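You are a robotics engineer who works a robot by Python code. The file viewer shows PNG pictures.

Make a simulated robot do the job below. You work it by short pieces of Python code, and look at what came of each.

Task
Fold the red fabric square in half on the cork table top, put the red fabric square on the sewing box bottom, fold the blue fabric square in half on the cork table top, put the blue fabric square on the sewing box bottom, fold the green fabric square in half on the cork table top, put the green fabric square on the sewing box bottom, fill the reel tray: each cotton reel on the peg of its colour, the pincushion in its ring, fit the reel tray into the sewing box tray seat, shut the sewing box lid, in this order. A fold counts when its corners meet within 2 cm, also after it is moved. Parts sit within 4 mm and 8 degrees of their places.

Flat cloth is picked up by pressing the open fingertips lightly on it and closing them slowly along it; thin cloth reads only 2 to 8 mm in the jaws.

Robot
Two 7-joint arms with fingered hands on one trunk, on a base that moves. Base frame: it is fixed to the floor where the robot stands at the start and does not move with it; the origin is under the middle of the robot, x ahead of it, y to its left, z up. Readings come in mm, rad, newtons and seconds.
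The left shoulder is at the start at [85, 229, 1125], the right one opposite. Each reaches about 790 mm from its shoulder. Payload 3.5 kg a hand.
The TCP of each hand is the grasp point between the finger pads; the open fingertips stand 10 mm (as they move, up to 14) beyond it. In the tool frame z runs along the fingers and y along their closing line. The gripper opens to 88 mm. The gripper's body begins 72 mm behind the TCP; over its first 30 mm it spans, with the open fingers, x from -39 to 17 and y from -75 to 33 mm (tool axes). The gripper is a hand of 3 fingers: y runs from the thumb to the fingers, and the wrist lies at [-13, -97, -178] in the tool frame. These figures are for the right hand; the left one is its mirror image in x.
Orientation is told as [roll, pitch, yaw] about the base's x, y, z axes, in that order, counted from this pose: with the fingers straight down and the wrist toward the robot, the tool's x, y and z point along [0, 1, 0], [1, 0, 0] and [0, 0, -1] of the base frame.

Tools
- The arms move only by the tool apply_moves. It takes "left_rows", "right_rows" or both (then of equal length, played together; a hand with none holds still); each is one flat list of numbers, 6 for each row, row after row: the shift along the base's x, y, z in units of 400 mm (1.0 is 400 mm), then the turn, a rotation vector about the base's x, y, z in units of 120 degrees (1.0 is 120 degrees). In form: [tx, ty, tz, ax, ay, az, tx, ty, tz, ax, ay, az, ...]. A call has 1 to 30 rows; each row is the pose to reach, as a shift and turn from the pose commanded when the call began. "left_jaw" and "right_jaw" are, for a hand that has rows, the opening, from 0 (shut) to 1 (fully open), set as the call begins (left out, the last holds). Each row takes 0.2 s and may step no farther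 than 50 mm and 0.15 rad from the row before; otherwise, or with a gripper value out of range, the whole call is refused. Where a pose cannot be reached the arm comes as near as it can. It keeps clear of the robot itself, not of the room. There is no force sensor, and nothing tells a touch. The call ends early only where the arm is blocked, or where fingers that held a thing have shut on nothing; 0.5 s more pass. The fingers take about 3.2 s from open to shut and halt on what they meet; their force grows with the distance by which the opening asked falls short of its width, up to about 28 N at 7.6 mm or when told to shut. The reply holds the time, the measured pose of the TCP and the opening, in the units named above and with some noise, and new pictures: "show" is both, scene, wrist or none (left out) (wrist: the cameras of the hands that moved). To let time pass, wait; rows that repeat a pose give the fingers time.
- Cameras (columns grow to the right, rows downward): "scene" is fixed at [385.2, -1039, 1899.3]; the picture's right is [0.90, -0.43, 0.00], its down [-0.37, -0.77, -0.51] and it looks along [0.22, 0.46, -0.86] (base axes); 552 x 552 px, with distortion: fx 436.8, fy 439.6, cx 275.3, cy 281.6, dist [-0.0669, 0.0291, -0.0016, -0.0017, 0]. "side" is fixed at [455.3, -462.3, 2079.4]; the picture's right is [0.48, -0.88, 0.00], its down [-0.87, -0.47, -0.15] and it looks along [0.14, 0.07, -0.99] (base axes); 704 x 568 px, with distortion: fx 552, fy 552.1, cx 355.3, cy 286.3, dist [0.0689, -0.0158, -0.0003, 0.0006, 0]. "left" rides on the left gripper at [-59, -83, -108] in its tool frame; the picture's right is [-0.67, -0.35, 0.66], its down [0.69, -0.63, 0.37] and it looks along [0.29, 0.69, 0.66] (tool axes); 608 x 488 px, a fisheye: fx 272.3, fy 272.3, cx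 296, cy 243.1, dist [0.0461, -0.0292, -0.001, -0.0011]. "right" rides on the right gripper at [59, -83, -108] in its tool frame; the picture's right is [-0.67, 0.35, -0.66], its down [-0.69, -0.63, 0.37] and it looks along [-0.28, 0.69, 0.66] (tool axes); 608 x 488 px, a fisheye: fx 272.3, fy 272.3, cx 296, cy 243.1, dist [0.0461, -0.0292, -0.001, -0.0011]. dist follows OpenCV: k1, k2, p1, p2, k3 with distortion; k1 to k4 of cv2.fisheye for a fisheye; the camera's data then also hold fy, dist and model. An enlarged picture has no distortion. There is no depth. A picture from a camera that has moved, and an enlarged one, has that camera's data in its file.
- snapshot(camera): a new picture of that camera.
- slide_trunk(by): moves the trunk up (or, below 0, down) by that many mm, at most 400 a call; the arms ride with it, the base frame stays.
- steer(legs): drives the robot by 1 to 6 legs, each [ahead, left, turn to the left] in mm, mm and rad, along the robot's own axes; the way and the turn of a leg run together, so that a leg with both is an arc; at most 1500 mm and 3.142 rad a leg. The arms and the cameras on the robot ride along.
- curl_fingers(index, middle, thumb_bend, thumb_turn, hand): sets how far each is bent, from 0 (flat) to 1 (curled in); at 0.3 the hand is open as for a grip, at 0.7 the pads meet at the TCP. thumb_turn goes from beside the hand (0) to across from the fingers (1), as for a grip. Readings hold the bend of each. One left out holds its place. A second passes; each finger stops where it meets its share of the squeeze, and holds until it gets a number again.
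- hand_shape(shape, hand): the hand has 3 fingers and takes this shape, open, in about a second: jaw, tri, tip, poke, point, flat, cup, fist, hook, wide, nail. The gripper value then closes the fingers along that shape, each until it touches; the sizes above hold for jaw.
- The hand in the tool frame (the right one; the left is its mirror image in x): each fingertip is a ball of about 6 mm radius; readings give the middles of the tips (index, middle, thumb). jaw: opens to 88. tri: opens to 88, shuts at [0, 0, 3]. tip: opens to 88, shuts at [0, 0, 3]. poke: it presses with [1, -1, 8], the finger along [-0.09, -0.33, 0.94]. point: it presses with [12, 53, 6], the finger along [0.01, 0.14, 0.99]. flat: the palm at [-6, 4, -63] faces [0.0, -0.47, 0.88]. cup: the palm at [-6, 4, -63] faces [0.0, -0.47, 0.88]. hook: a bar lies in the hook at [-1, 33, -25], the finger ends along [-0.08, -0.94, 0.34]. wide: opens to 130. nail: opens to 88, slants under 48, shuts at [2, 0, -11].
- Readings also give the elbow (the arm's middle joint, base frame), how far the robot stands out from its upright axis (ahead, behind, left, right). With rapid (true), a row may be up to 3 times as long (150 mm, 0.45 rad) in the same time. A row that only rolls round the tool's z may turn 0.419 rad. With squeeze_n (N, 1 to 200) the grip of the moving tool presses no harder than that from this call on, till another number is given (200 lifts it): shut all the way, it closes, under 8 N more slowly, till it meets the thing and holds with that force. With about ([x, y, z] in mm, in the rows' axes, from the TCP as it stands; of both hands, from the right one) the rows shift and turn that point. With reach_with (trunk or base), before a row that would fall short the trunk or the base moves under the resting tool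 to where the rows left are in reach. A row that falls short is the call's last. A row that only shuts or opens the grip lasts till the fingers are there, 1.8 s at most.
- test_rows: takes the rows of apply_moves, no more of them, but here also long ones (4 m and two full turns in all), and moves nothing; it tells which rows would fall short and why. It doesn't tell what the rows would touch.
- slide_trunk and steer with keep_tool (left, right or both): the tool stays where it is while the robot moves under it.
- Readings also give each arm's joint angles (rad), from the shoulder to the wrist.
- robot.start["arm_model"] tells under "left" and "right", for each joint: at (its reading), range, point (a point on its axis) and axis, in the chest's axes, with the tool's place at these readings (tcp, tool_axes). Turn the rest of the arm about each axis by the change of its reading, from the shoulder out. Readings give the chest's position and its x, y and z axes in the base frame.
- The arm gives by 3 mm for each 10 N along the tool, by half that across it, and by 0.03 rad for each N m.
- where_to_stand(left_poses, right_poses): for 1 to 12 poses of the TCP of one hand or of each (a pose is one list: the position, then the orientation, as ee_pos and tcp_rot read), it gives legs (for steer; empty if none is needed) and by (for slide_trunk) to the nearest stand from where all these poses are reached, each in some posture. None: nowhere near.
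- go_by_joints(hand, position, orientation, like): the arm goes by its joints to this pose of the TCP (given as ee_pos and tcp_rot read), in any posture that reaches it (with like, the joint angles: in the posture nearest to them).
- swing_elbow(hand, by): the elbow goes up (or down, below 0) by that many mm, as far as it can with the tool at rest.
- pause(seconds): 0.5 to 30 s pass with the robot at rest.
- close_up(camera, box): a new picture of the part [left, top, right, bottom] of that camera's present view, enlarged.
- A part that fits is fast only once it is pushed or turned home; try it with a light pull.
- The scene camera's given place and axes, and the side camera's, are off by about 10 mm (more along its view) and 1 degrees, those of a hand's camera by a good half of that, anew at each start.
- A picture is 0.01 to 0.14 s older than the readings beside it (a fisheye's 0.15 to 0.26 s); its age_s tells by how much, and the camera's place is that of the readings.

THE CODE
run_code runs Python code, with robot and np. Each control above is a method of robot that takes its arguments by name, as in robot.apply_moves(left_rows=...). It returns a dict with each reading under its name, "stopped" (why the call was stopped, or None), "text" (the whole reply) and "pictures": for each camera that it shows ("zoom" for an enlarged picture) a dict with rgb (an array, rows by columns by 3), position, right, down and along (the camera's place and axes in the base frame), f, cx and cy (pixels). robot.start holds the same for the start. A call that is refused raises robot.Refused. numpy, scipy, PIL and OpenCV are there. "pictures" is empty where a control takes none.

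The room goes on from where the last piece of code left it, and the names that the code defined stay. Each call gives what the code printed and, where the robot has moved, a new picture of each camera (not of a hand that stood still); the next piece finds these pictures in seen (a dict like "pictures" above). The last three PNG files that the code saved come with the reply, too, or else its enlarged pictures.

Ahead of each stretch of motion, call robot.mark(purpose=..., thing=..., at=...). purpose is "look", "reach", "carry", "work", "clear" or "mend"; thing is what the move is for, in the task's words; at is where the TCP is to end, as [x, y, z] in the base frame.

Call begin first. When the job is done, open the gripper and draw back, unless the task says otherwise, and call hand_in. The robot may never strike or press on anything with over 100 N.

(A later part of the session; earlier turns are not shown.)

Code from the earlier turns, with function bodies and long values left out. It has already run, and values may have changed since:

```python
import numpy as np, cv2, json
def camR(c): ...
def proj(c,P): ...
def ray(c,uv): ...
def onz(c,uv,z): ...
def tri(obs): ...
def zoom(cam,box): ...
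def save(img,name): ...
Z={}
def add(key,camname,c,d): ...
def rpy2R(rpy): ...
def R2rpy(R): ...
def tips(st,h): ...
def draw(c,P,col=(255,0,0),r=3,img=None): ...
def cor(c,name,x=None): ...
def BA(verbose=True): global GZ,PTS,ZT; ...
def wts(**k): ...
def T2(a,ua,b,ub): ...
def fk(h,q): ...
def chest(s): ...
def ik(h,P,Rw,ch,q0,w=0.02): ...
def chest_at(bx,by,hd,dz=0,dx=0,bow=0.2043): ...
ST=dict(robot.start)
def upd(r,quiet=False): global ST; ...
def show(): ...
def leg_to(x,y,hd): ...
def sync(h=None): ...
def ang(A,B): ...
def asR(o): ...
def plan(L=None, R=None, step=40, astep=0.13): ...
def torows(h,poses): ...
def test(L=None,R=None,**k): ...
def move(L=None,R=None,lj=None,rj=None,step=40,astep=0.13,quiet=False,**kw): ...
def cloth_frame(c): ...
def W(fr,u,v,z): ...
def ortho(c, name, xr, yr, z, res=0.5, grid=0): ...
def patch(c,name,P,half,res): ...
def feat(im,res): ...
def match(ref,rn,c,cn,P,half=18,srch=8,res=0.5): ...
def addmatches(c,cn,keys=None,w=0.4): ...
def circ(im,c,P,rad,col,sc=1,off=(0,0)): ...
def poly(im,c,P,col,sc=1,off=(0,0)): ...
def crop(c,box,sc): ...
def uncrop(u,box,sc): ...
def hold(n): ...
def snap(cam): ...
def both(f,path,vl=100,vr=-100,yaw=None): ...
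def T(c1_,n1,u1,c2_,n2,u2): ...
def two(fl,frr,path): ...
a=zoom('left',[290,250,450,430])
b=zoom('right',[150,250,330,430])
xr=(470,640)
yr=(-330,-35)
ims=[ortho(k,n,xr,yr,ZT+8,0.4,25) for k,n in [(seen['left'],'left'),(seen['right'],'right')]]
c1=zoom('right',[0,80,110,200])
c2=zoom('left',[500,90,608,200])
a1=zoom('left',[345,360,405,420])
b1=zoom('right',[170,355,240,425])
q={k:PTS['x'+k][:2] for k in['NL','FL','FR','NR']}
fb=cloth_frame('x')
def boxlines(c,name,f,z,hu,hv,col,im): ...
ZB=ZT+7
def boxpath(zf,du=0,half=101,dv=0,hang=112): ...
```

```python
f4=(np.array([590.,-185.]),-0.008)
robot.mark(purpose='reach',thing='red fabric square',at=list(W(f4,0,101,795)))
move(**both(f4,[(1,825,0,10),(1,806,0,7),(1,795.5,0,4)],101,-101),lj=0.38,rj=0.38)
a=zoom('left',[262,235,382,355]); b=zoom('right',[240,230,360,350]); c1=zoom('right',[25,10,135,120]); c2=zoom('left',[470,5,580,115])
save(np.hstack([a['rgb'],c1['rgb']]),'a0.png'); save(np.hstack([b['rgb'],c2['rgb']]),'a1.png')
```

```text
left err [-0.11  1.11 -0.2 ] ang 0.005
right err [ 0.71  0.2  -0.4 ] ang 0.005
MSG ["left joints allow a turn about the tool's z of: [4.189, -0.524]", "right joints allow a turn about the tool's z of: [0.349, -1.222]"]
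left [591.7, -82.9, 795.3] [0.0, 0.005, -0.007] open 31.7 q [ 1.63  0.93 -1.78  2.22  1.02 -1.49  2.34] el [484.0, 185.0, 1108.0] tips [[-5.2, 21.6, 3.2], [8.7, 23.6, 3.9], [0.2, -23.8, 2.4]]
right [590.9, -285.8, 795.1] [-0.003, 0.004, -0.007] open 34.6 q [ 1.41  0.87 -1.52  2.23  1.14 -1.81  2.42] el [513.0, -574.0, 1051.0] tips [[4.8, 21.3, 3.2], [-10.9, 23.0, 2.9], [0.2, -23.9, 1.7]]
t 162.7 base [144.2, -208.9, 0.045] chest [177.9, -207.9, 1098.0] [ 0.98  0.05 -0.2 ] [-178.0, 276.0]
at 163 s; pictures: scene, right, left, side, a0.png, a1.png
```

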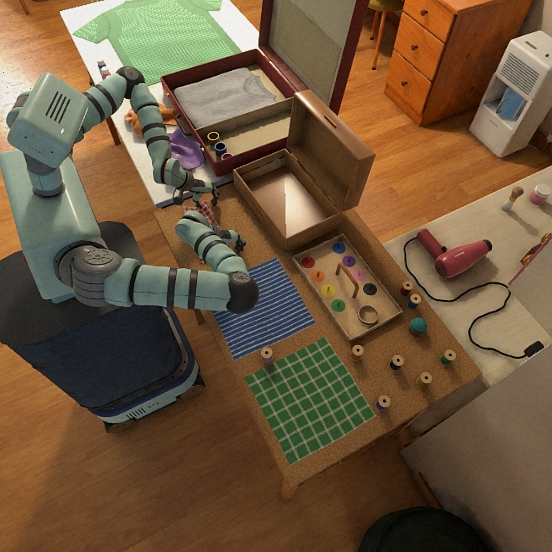

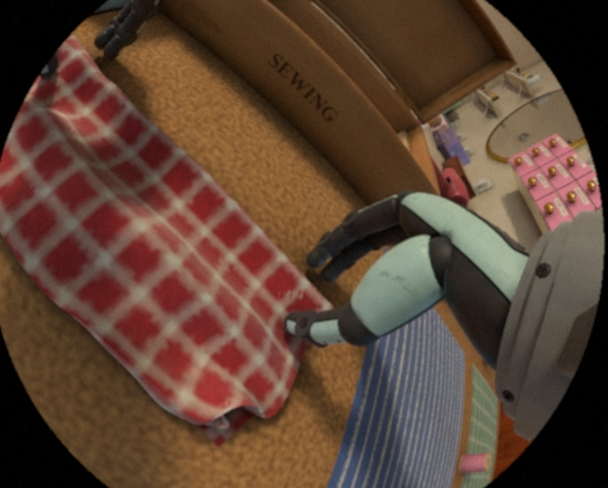

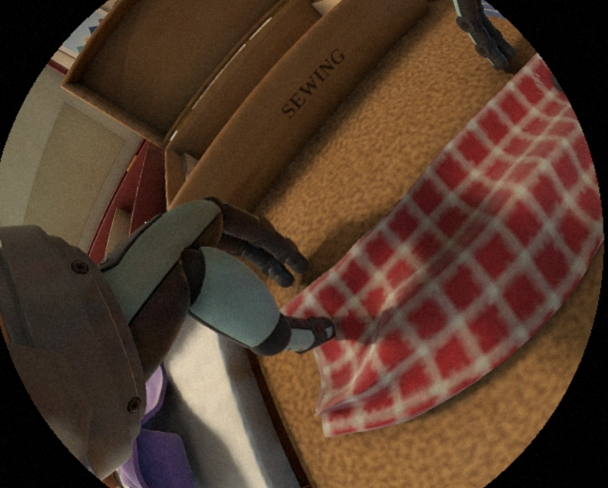

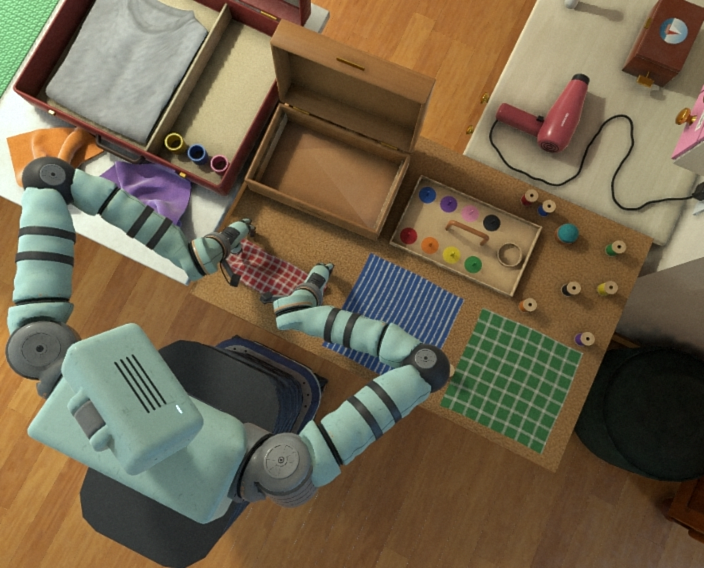

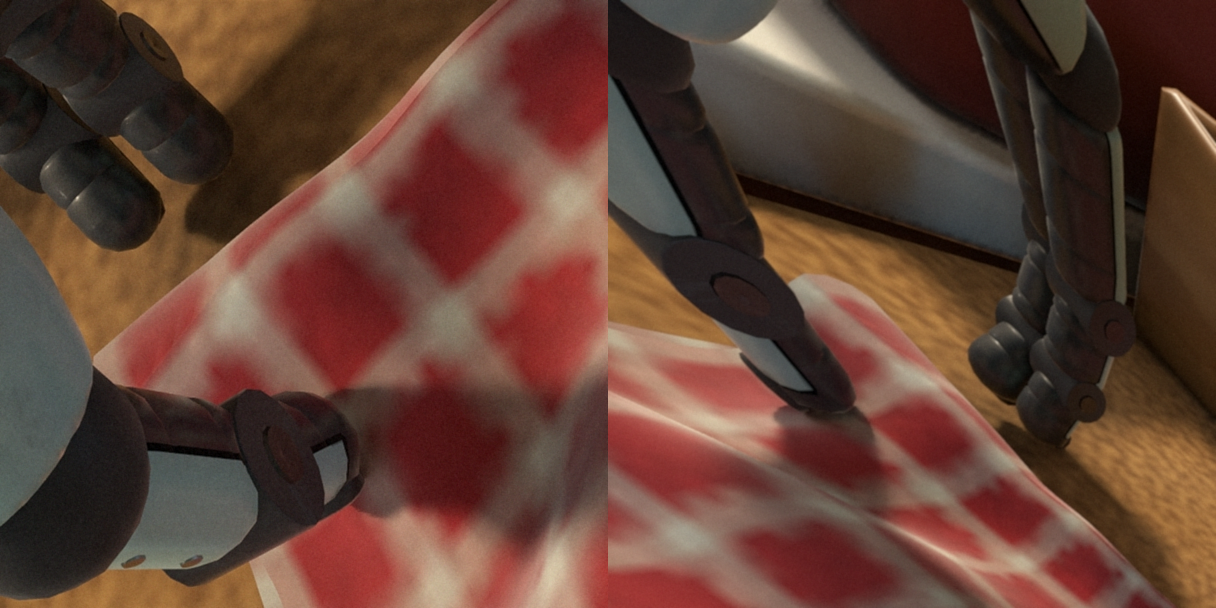

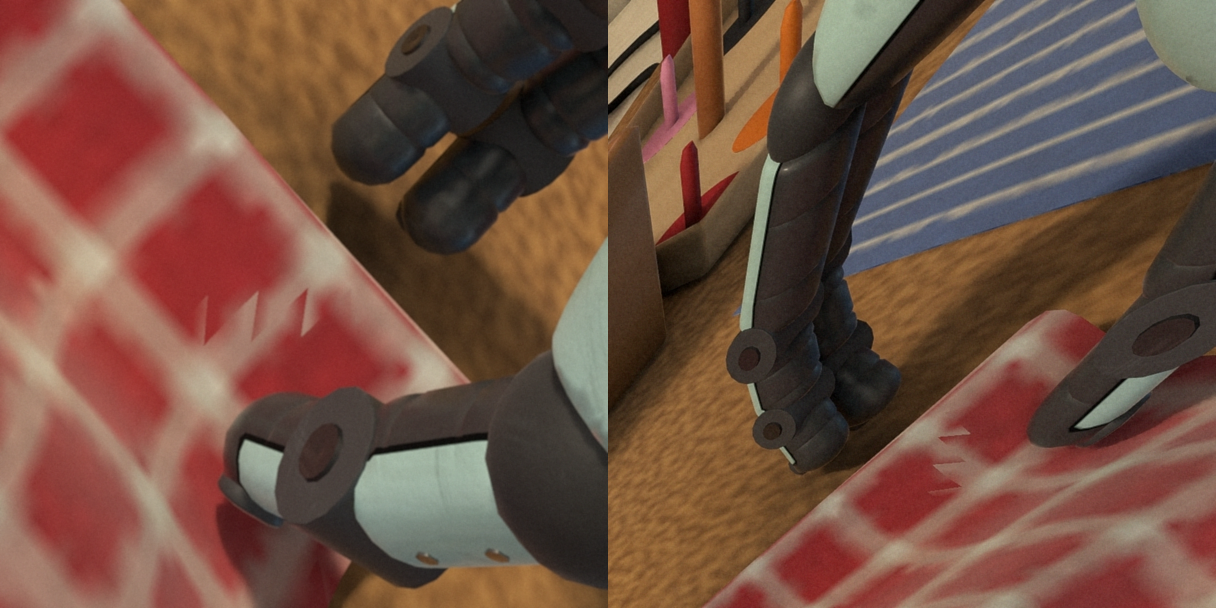

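```python
robot.mark(purpose='carry',thing='red fabric square',at=list(W(fb,48,101,ZB+15)))
move(**both(f4,[(0,793,0,2),(-6,793,0,1.5),(-6,793,0,1),(-6,793,0,1),(-6,793,0,1)],101,-101),lj=0,rj=0,squeeze_n=7)
a=zoom('left',[262,235,382,355]); b=zoom('right',[240,230,360,350])
move(**both(f4,[(-6,810,0,8),(-10,870,0,18)],101,-101))
a1=zoom('left',[262,235,462,455]); b1=zoom('right',[160,230,360,450])
save(np.hstack([a['rgb'],b['rgb']]),'a0.png'); save(np.hstack([a1['rgb'],b1['rgb']]),'a1.png')
```

```text
left err [0.39 0.46 0.4 ] ang 0.004
right err [ 0.21 -0.25  0.5 ] ang 0.005
MSG ["left joints allow a turn about the tool's z of: [4.189, -0.524]", "right joints allow a turn about the tool's z of: [0.349, -1.222]"]
left [585.2, -83.5, 793.4] [0.0, 0.004, -0.007] open 0.0 q [ 1.62  0.92 -1.78  2.24  1.02 -1.52  2.36] el [484.0, 185.0, 1105.0] tips [[-7.1, 1.2, 3.0], [8.9, 0.5, 4.1], [-0.1, -8.5, 2.9]]
right [583.4, -286.2, 793.5] [-0.003, 0.004, -0.007] open 0.0 q [ 1.4   0.87 -1.53  2.25  1.14 -1.84  2.45] el [512.0, -573.9, 1048.0] tips [[5.7, 2.5, 4.0], [-9.4, -0.7, 3.4], [0.5, -8.9, 3.8]]
t 164.9 base [144.2, -208.9, 0.045] chest [177.4, -208.0, 1098.1] [ 0.98  0.05 -0.2 ] [-178.0, 276.0]
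left err [-0.51  0.92 -0.1 ] ang 0.004
right err [ 1.21 -0.18  0.1 ] ang 0.004
MSG ["left joints allow a turn about the tool's z of: [0.873, -0.524]", "right joints allow a turn about the tool's z of: [0.349, -3.142]"]
left [580.3, -83.0, 869.9] [0.0, 0.004, -0.009] open 0.0 q [ 1.79  1.03 -1.7   2.35  1.26 -1.56  2.32] el [472.0, 196.0, 1160.0] tips [[-7.1, 1.2, 3.0], [9.2, -0.3, 3.8], [-0.1, -8.5, 2.9]]
right [580.4, -286.1, 870.1] [-0.003, 0.002, -0.007] open 0.0 q [ 1.57  0.95 -1.44  2.36  1.41 -1.92  2.48] el [516.0, -578.0, 1103.0] tips [[3.7, 1.2, 3.1], [-9.4, -0.6, 3.6], [0.1, -9.5, 4.5]]
t 166.9 base [144.2, -208.9, 0.045] chest [177.6, -207.9, 1098.0] [ 0.98  0.05 -0.2 ] [-178.0, 276.0]
at 167 s; pictures: scene, right, left, side, a0.png, a1.png
```

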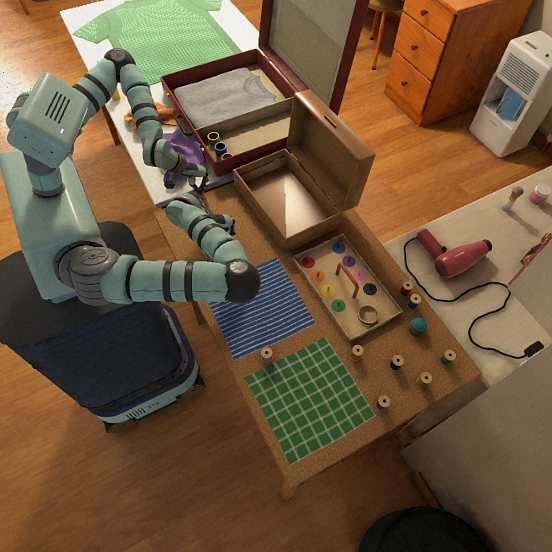

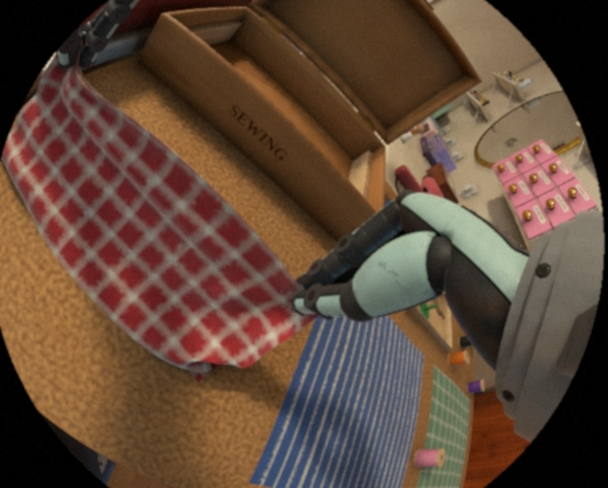

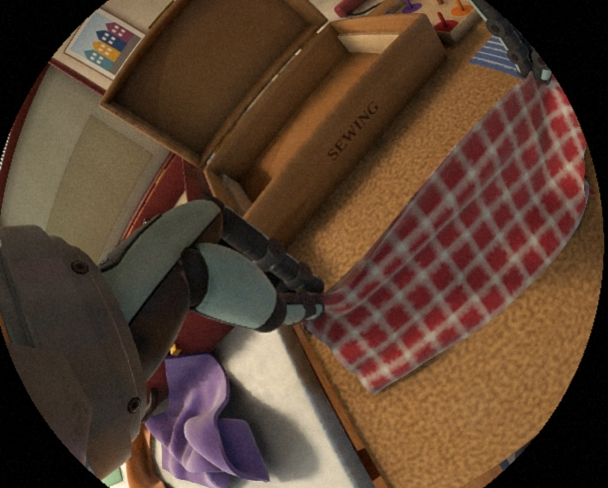

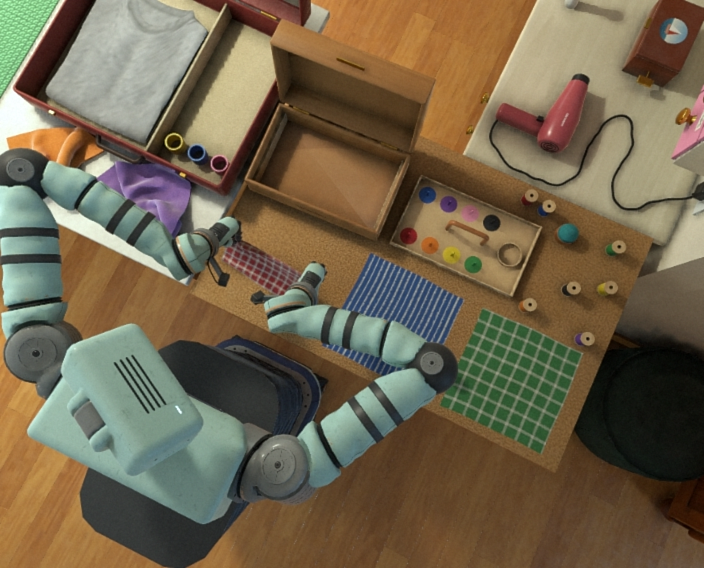

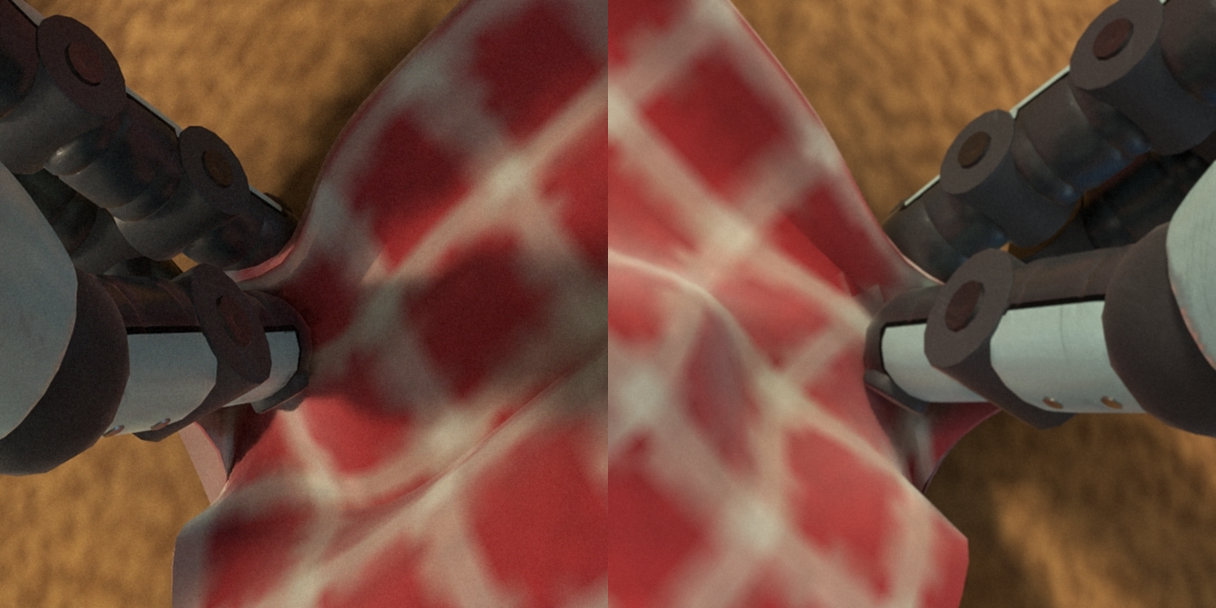

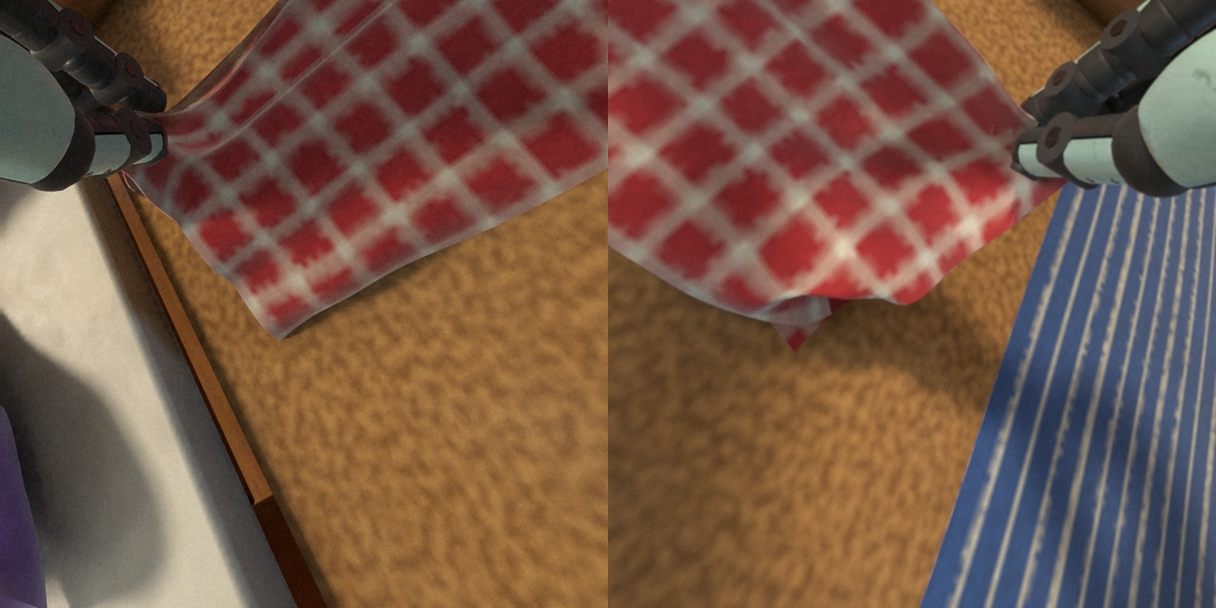

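```python
p1=both(f4,[(0,925,0,22)],101,-101); p2=both(fb,[(-170,980,-.05,22),(-110,988,-.12,20),(-74,985,-.15,14)],101.5,-101.5)
move(L=p1['L']+p2['L'],R=p1['R']+p2['R'])
a1=zoom('left',[262,200,482,420]); b1=zoom('right',[140,200,360,420]); s=zoom('scene',[200,110,340,250])
save(np.hstack([a1['rgb'],b1['rgb']]),'a1.png'); save(s['rgb'],'a0.png')
```

```text
left err [-0.14  0.23 -0.4 ] ang 0.002
right err [ 0.64 -0.97 -0.4 ] ang 0.005
MSG ["left joints allow a turn about the tool's z of: [2.618, -1.571]", "right joints allow a turn about the tool's z of: [1.745, -2.269]"]
left [747.9, -85.5, 984.6] [0.0, -0.152, 0.098] open 0.0 q [ 1.94  0.95 -1.56  1.79  1.43 -1.44  1.91] el [482.0, 163.0, 1197.0] tips [[-7.1, 1.2, 3.0], [9.2, -0.3, 3.8], [-0.1, -8.5, 2.9]]
right [768.8, -288.7, 984.6] [0.0, -0.147, 0.103] open 0.0 q [ 1.63  0.95 -1.16  1.76  1.37 -1.55  1.65] el [519.0, -571.0, 1127.0] tips [[3.7, 1.2, 3.1], [-9.4, -0.6, 3.6], [0.1, -9.5, 4.5]]
t 170.4 base [144.2, -208.9, 0.045] chest [178.2, -208.1, 1098.2] [ 0.98  0.05 -0.2 ] [-178.0, 276.0]
at 171 s; pictures: scene, right, left, side, a1.png, a0.png
```

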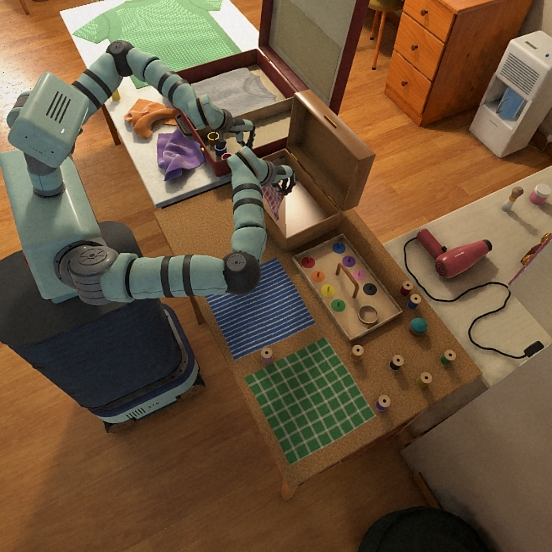

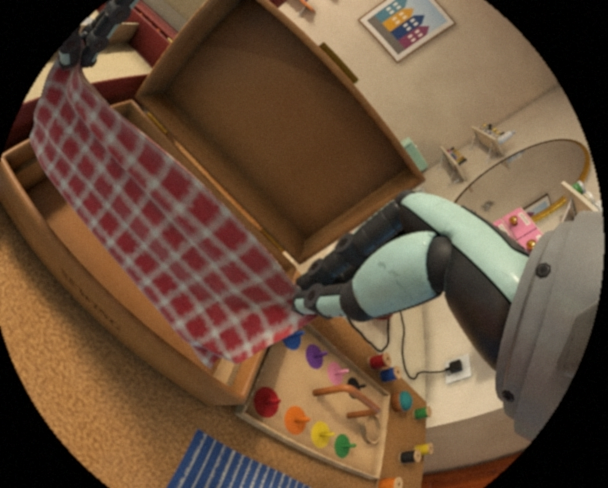

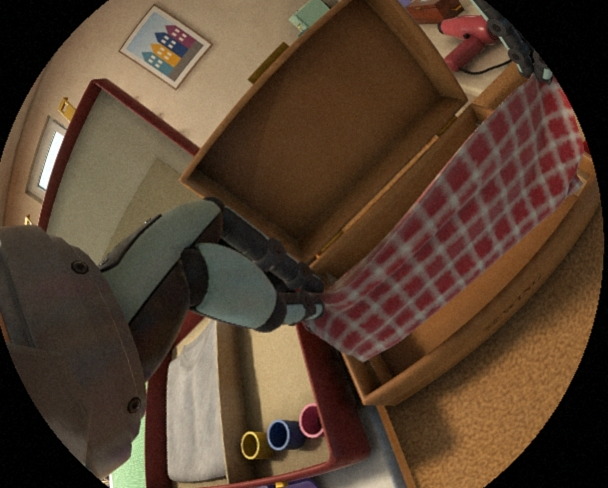

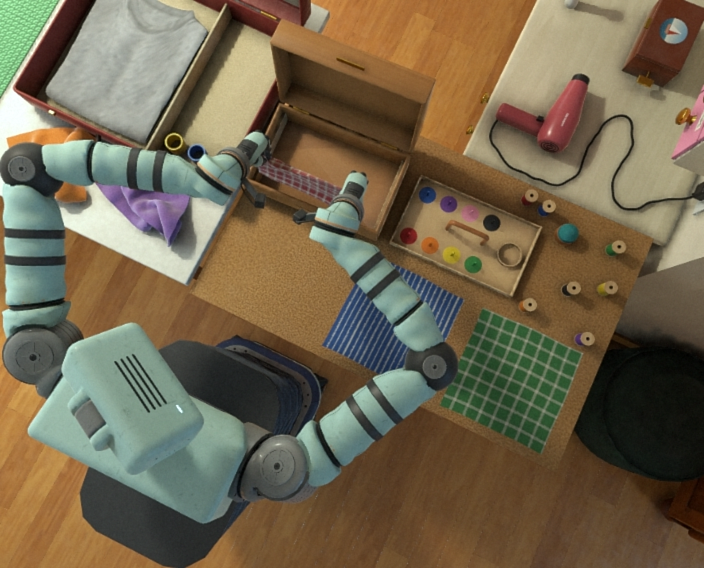

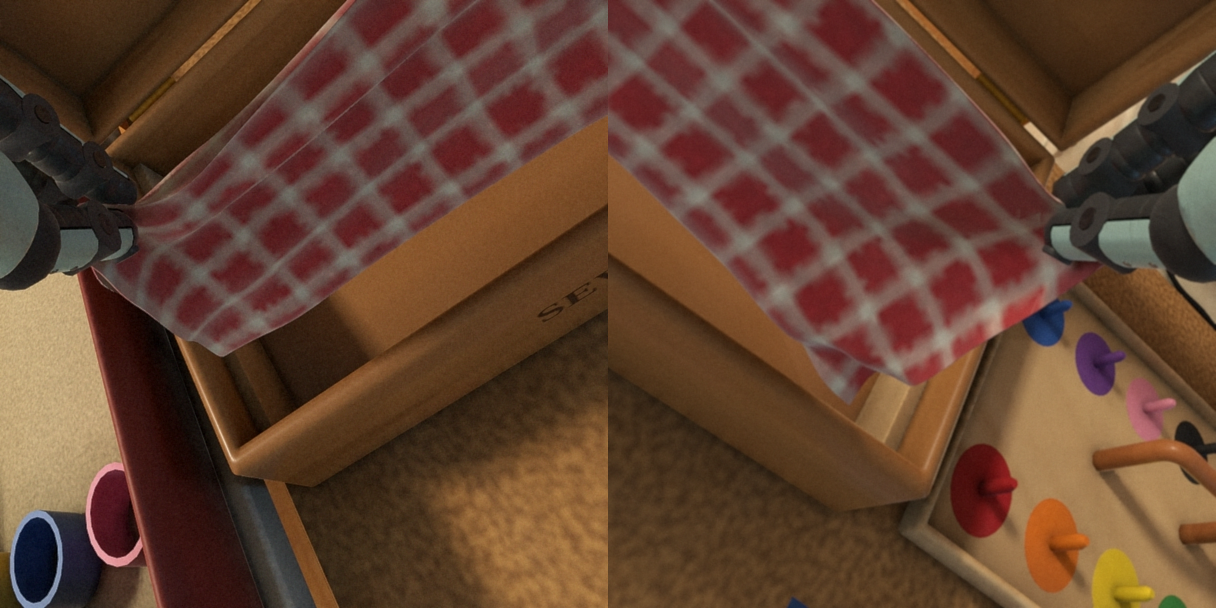

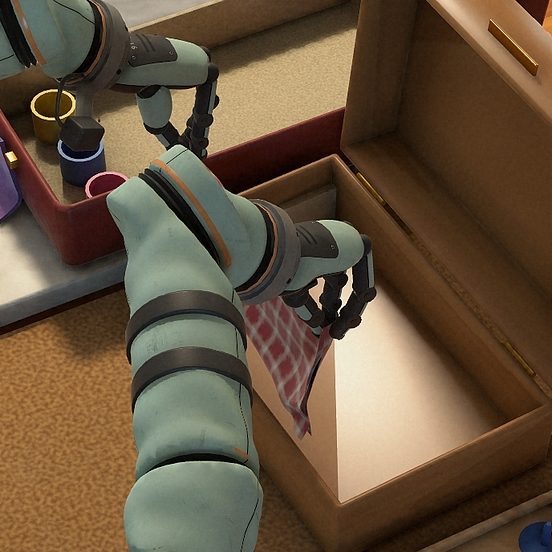

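```python
def tobox(P):
    c,t=fb; d=np.array(P[:2])-c; return np.array([d[0]*np.cos(t)+d[1]*np.sin(t),-d[0]*np.sin(t)+d[1]*np.cos(t),P[2]])
P,e=T(b1,'right',(242,404),s,'scene',(301,438)); print(P,e,tobox(P))
P,e=T(b1,'right',(242,404),seen['left'],'left',(580,192)); print(P,e,tobox(P))
P,e=T(a1,'left',(223,357),seen['right'],'right',(30,138)); print(P,e,tobox(P))
c1=zoom('right',[10,50,130,190]); c2=zoom('left',[490,90,608,230]); s2=zoom('scene',[255,180,305,230])
save(np.hstack([c1['rgb'],c2['rgb']]),'a1.png'); save(s2['rgb'],'a0.png')
```

```text
[ 741.07 -300.15  876.48] [0.41 0.41] [-102.18 -111.17  876.48]
[ 753.87 -311.99  841.13] [2.21 2.21] [ -90.63 -124.22  841.13]
[738.12 -59.04 889.1 ] [0.23 0.23] [-81.22 129.04 889.1 ]
at 171 s; pictures: a1.png, a0.png
```

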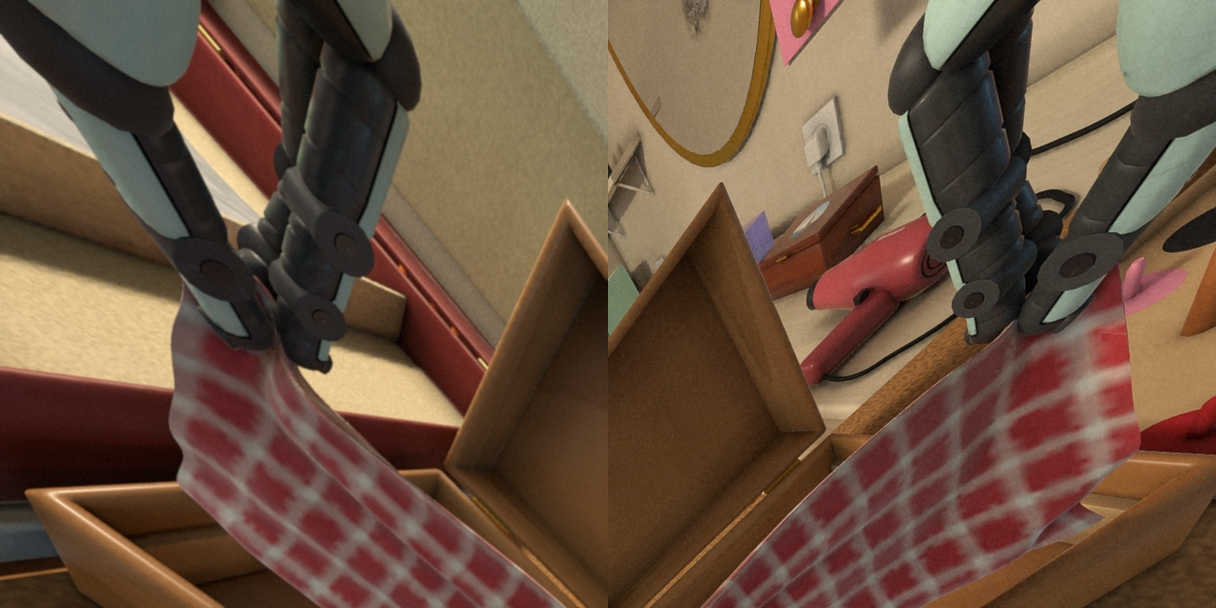

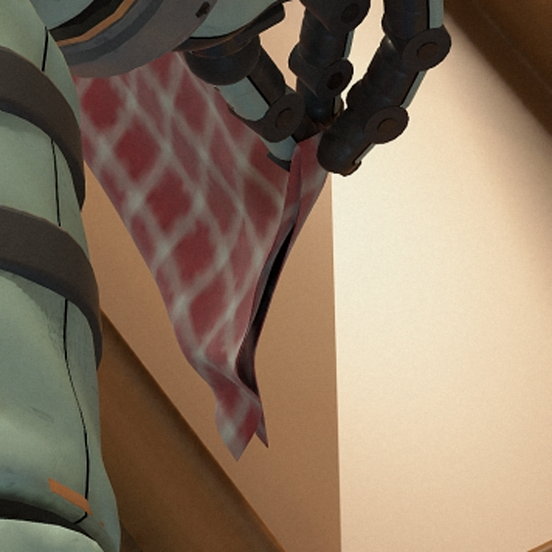

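```python
move(**both(fb,[(-52,960,-.15,14),(-48,912,-.15,18),(-22,880,-.18,14),(15,842,-.22,14),(42,814,-.25,12),(52,803,-.25,8)],101.5,-101.5))
a1=zoom('left',[262,200,482,420]); b1=zoom('right',[140,200,360,420]); s=zoom('scene',[230,140,350,260]); c=zoom('side',[235,90,425,250])
save(np.hstack([a1['rgb'],b1['rgb']]),'a1.png'); save(s['rgb'],'a0.png'); save(c['rgb'],'a2.png')
```

```text
left err [ 0.28  0.55 -0.6 ] ang 0.001
right err [ 1.36  0.15 -0.8 ] ang 0.006
MSG ["left joints allow a turn about the tool's z of: [0.524, -0.873]", "right joints allow a turn about the tool's z of: [0.873, -0.349]"]
left [873.7, -72.7, 802.4] [0.0, -0.25, 0.098] open 0.0 q [ 1.59  0.55 -1.64  1.04  0.91 -0.9   1.71] el [519.0, 87.0, 1063.0] tips [[-7.1, 1.2, 3.0], [9.2, -0.3, 3.8], [-0.1, -8.5, 2.9]]
right [894.9, -275.1, 802.2] [-0.004, -0.25, 0.096] open 0.0 q [ 1.41  0.52 -1.25  0.96  0.81 -0.89  1.33] el [535.0, -475.0, 1018.0] tips [[3.7, 1.2, 3.1], [-9.4, -0.6, 3.6], [0.1, -9.5, 4.5]]
t 175.1 base [144.2, -208.9, 0.045] chest [178.9, -207.9, 1098.1] [ 0.98  0.05 -0.2 ] [-178.0, 276.0]
at 175 s; pictures: scene, right, left, side, a1.png, a0.png, a2.png
```

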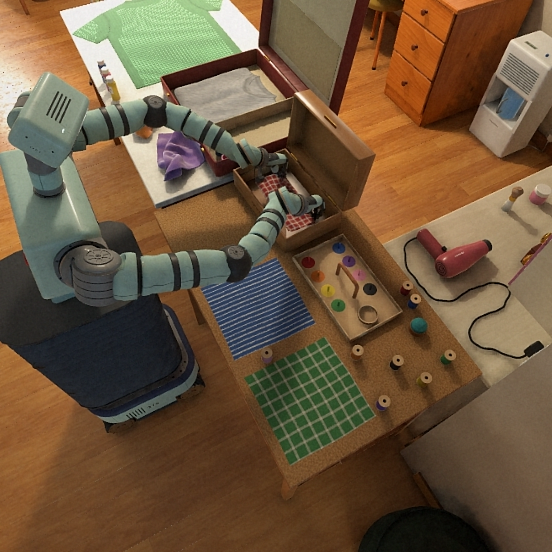

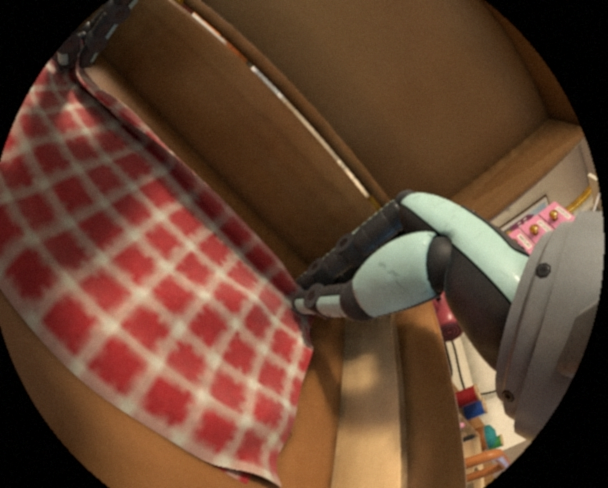

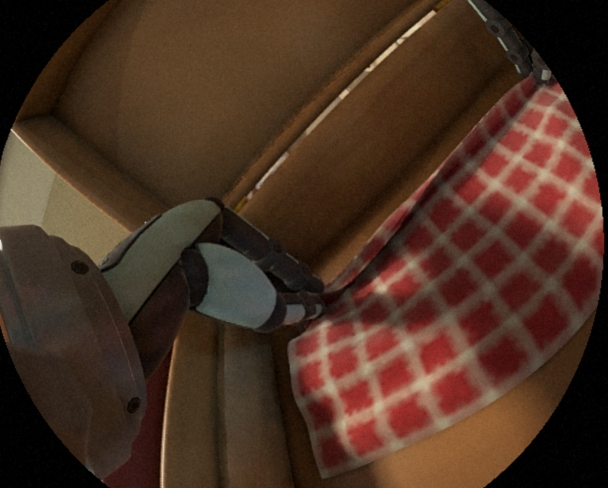

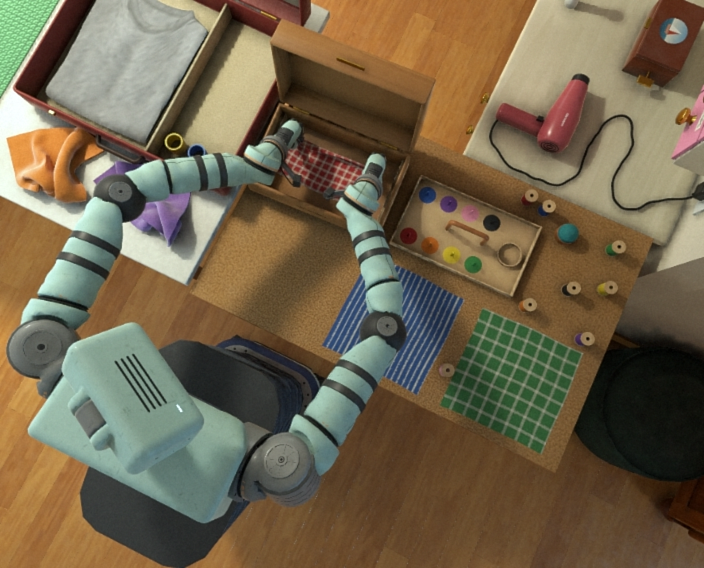

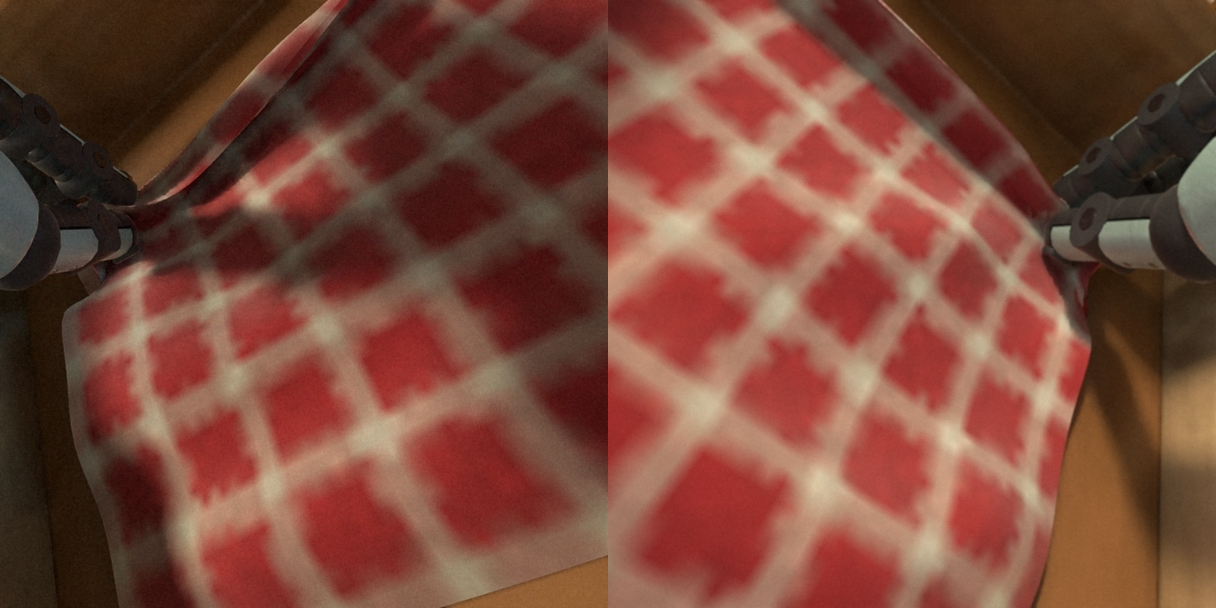

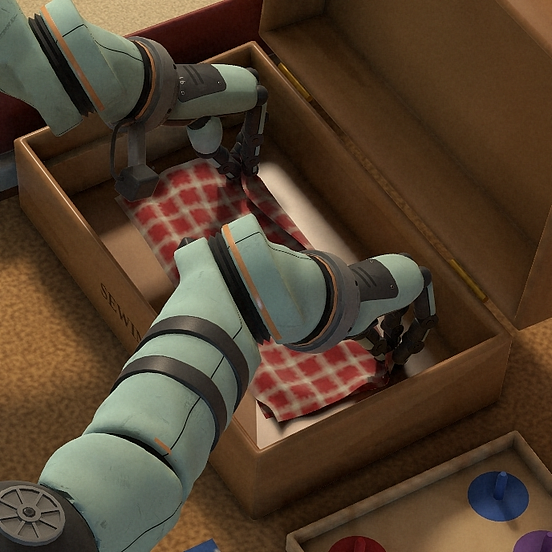

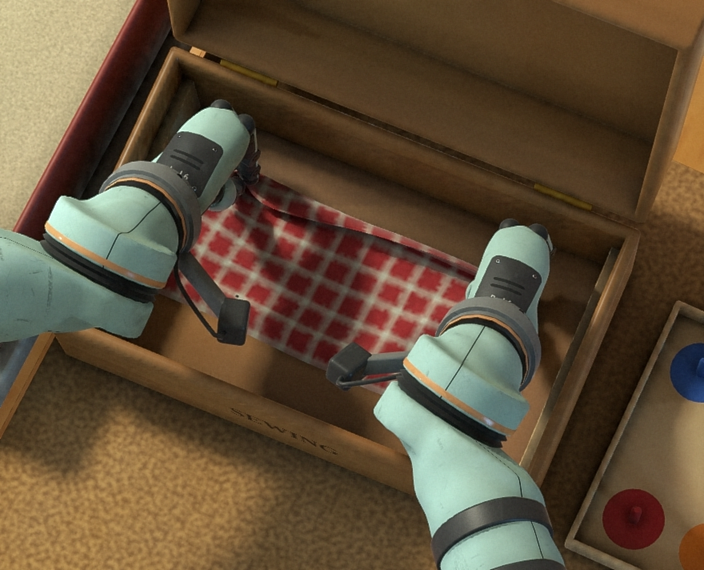

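```python
robot.mark(purpose='clear',thing='red fabric square',at=list(W(fb,-20,101,900)))
move(**both(fb,[(57,804,-.25,1.3),(56,830,-.22,9),(20,880,-.12,18)],101.5,-101.5),lj=0.22,rj=0.22)
a1=zoom('left',[310,330,430,450]); b1=zoom('right',[170,330,290,450]); s=zoom('scene',[240,160,340,250]); c=zoom('side',[235,90,425,250])
save(np.hstack([a1['rgb'],b1['rgb']]),'a1.png'); save(s['rgb'],'a0.png'); save(c['rgb'],'a2.png')
```

```text
left err [0.23 0.22 0.2 ] ang 0.000
right err [ 1.4  -0.98 -0.7 ] ang 0.004
MSG ["left joints allow a turn about the tool's z of: [1.396, -1.047]", "right joints allow a turn about the tool's z of: [1.047, -1.222]"]
left [841.8, -76.2, 880.2] [0.0, -0.12, 0.099] open 19.9 q [ 1.74  0.7  -1.6   1.26  1.27 -1.1   1.61] el [515.0, 113.0, 1123.0] tips [[-4.7, 16.6, 2.2], [8.7, 16.8, 3.1], [-0.7, -16.2, 1.6]]
right [863.1, -279.4, 879.3] [-0.003, -0.122, 0.1] open 20.1 q [ 1.52  0.66 -1.21  1.2   1.16 -1.19  1.31] el [539.0, -506.0, 1067.0] tips [[5.3, 14.9, 2.9], [-10.5, 16.1, 3.4], [0.7, -16.9, 2.2]]
t 177.7 base [144.2, -208.9, 0.045] chest [178.6, -208.0, 1098.3] [ 0.98  0.05 -0.2 ] [-178.0, 276.0]
at 178 s; pictures: scene, right, left, side, a1.png, a0.png, a2.png
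```

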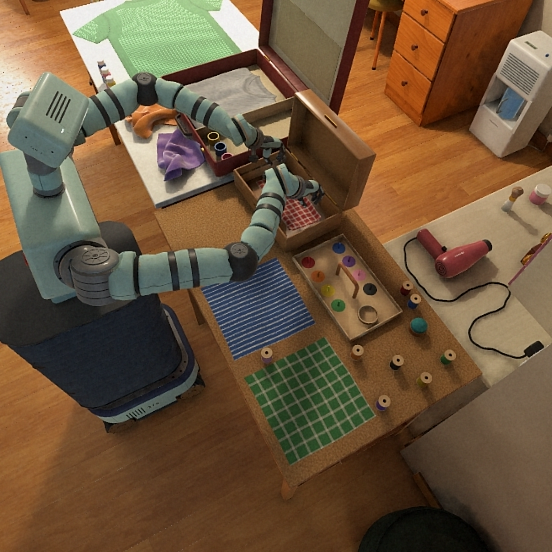

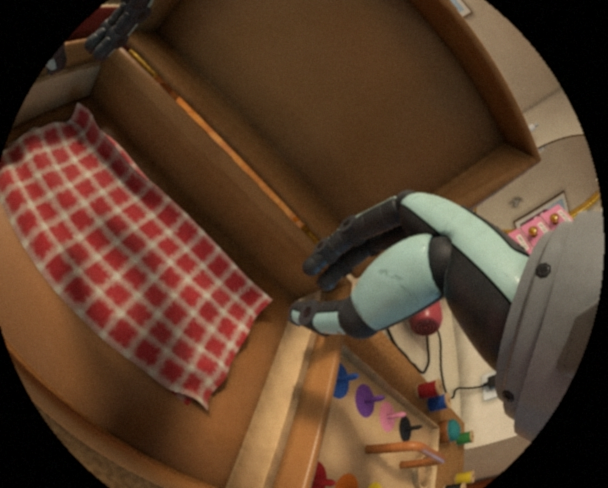

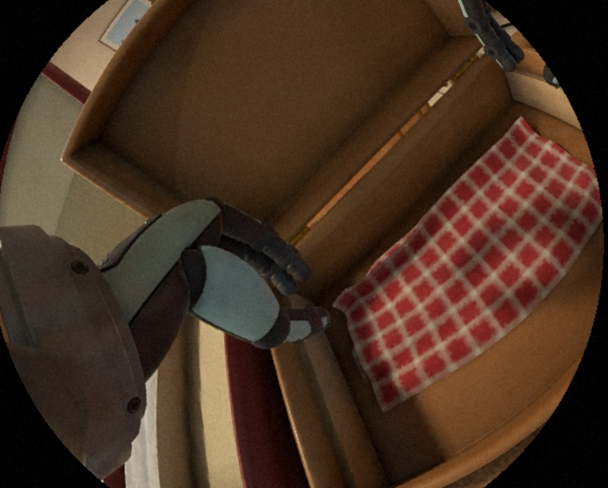

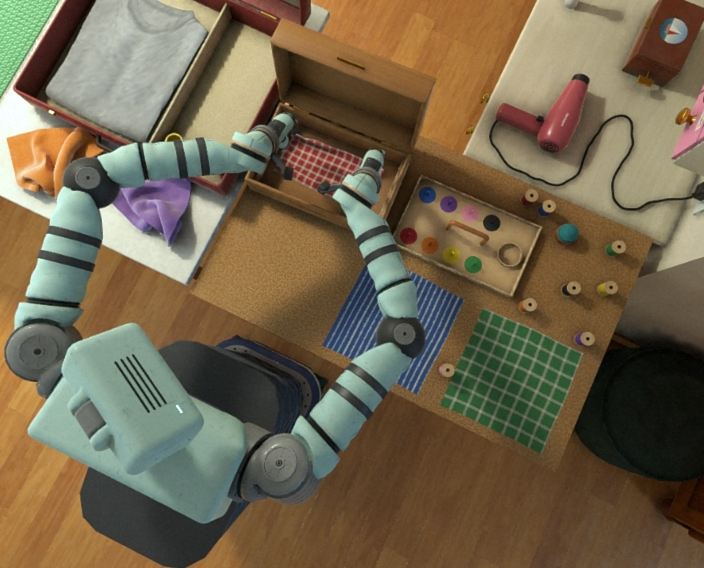

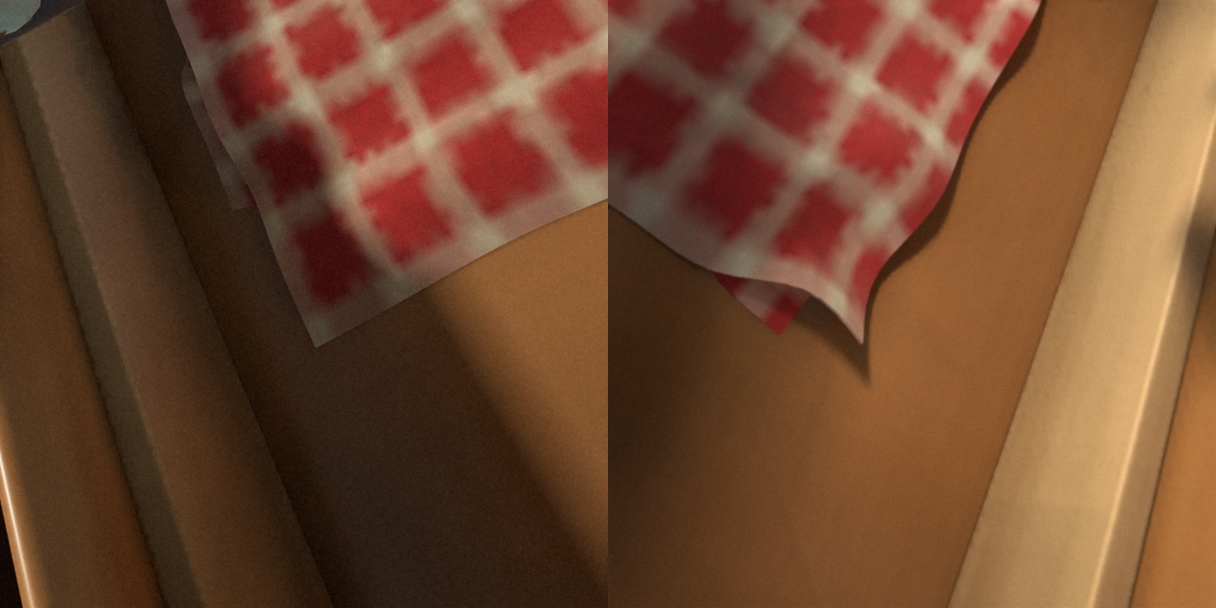

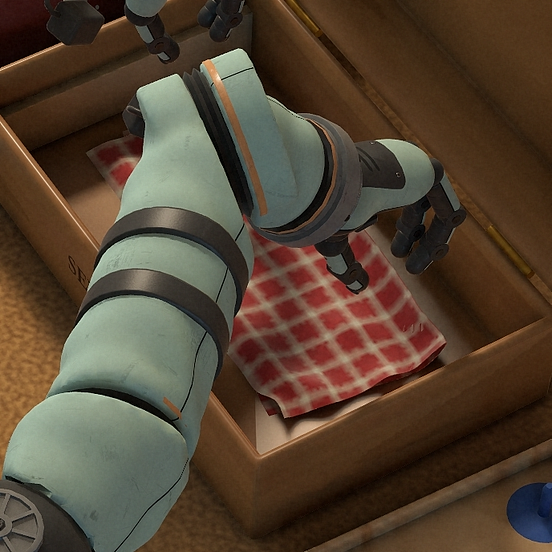

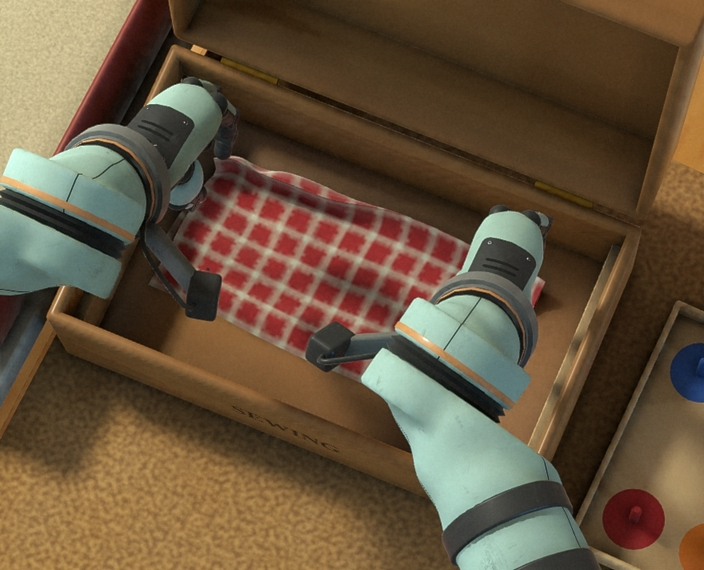

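```python
a2=zoom('left',[335,345,395,415]); 
def bright(im,g=0.55): return np.clip(255*(im/255.)**g,0,255).astype(np.uint8)
save(bright(a2['rgb']),'a0.png')
for z in (ZT+7,):
    Lp=onz(cor(a1,'left'),[(317,347),(230,208),(182,75)],z); Rp=onz(cor(b1,'right'),[(255,344),(172,335)],z)
    print([tobox(p) for p in Lp],[tobox(p) for p in Rp])
print(T(a1,'left',(317,347),s,'scene',(86,152)), T(b1,'right',(255,344),s,'scene',(285,419)),T(b1,'right',(172,335),s,'scene',(268,415)))
```

```text
[array([-38.81, 131.79, 786.17]), array([ -9.42, 136.3 , 786.17]), array([ 21.8 , 132.77, 786.17])] [array([ -44.37, -118.69,  786.17]), array([ -49.38, -103.51,  786.17])]
(array([780.15, -53.11, 787.85]), array([0.41, 0.41])) (array([ 797.12, -297.82,  795.62]), array([0.31, 0.31])) (array([ 792.35, -286.4 ,  788.69]), array([0.08, 0.08]))
at 178 s; pictures: a0.png
```

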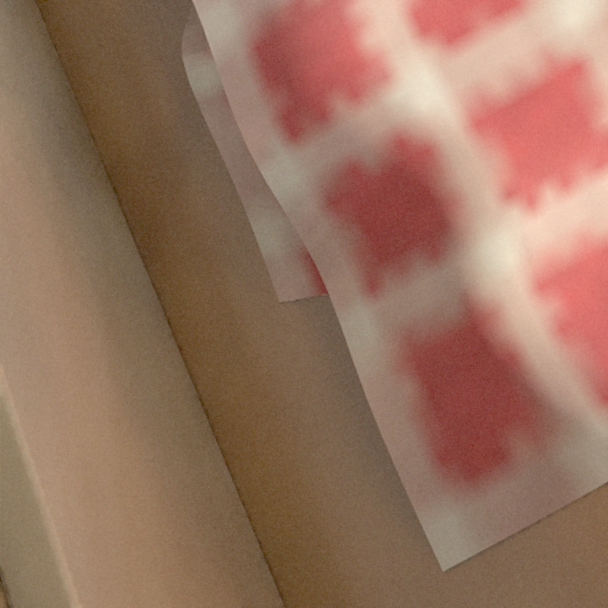

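```python
ZB=786.5
def tcp_for(h,i,P,o):
    return np.array(P)-rpy2R(o)@np.array(ST[h+'_fingertips'][i])
robot.mark(purpose='mend',thing='red fabric square',at=list(W(fb,20,116,800)))
upd(robot.curl_fingers(hand='left',index=0.72,middle=0.72,thumb_bend=0.3),quiet=True)
o=[0,-0.15,fb[1]]
print(ST['left_fingertips'])
Lw=[(tcp_for('left',2,W(fb,-31,122,z),o),o,s) for z,s in[(812,16),(799,7),(792.8,3)]]
r=test(L=Lw)
if 'every row' in r['text']:
    move(L=Lw); print([tobox(p) for p in tips(ST,'left')])
    a2=zoom('left',[280,320,400,440])
```

```text
[[-5.7, 9.5, 2.4], [9.1, 4.0, 1.3], [4.0, -39.0, 4.8]]
9 rows: every row is in reach
left fingertips at the last pose, as now bent (base frame): [[837.0, -66.0, 801.0], [830.0, -52.0, 803.0], [789.0, -61.0, 793.0]]
left err [ 0.65  0.5  -0.07] ang 0.005
MSG ["left joints allow a turn about the tool's z of: [0.524, -1.222]"]
left [827.5, -60.8, 803.3] [0.004, -0.147, 0.098] open 36.9 q [ 1.61  0.69 -1.65  1.3   1.02 -1.02  1.75] el [511.0, 124.0, 1082.0] tips [[-4.8, 3.0, 0.9], [8.6, 2.5, 1.1], [5.0, -48.7, 1.2]]
right [863.1, -278.4, 879.3] [-0.003, -0.122, 0.1] open 20.1 q [ 1.52  0.66 -1.21  1.2   1.16 -1.19  1.31] el [539.0, -506.0, 1067.0] tips [[5.3, 14.9, 2.9], [-10.5, 16.1, 3.4], [0.7, -16.9, 2.2]]
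t 181.0 base [144.2, -208.9, 0.045] chest [178.9, -207.9, 1098.5] [ 0.98  0.05 -0.2 ] [-178.0, 276.0]
[array([ 10.64, 113.63, 802.83]), array([ 10.18, 127.04, 802.61]), array([-40.45, 123.5 , 795.  ])]
at 181 s; pictures: scene, left, side, 364_zoom.png
```

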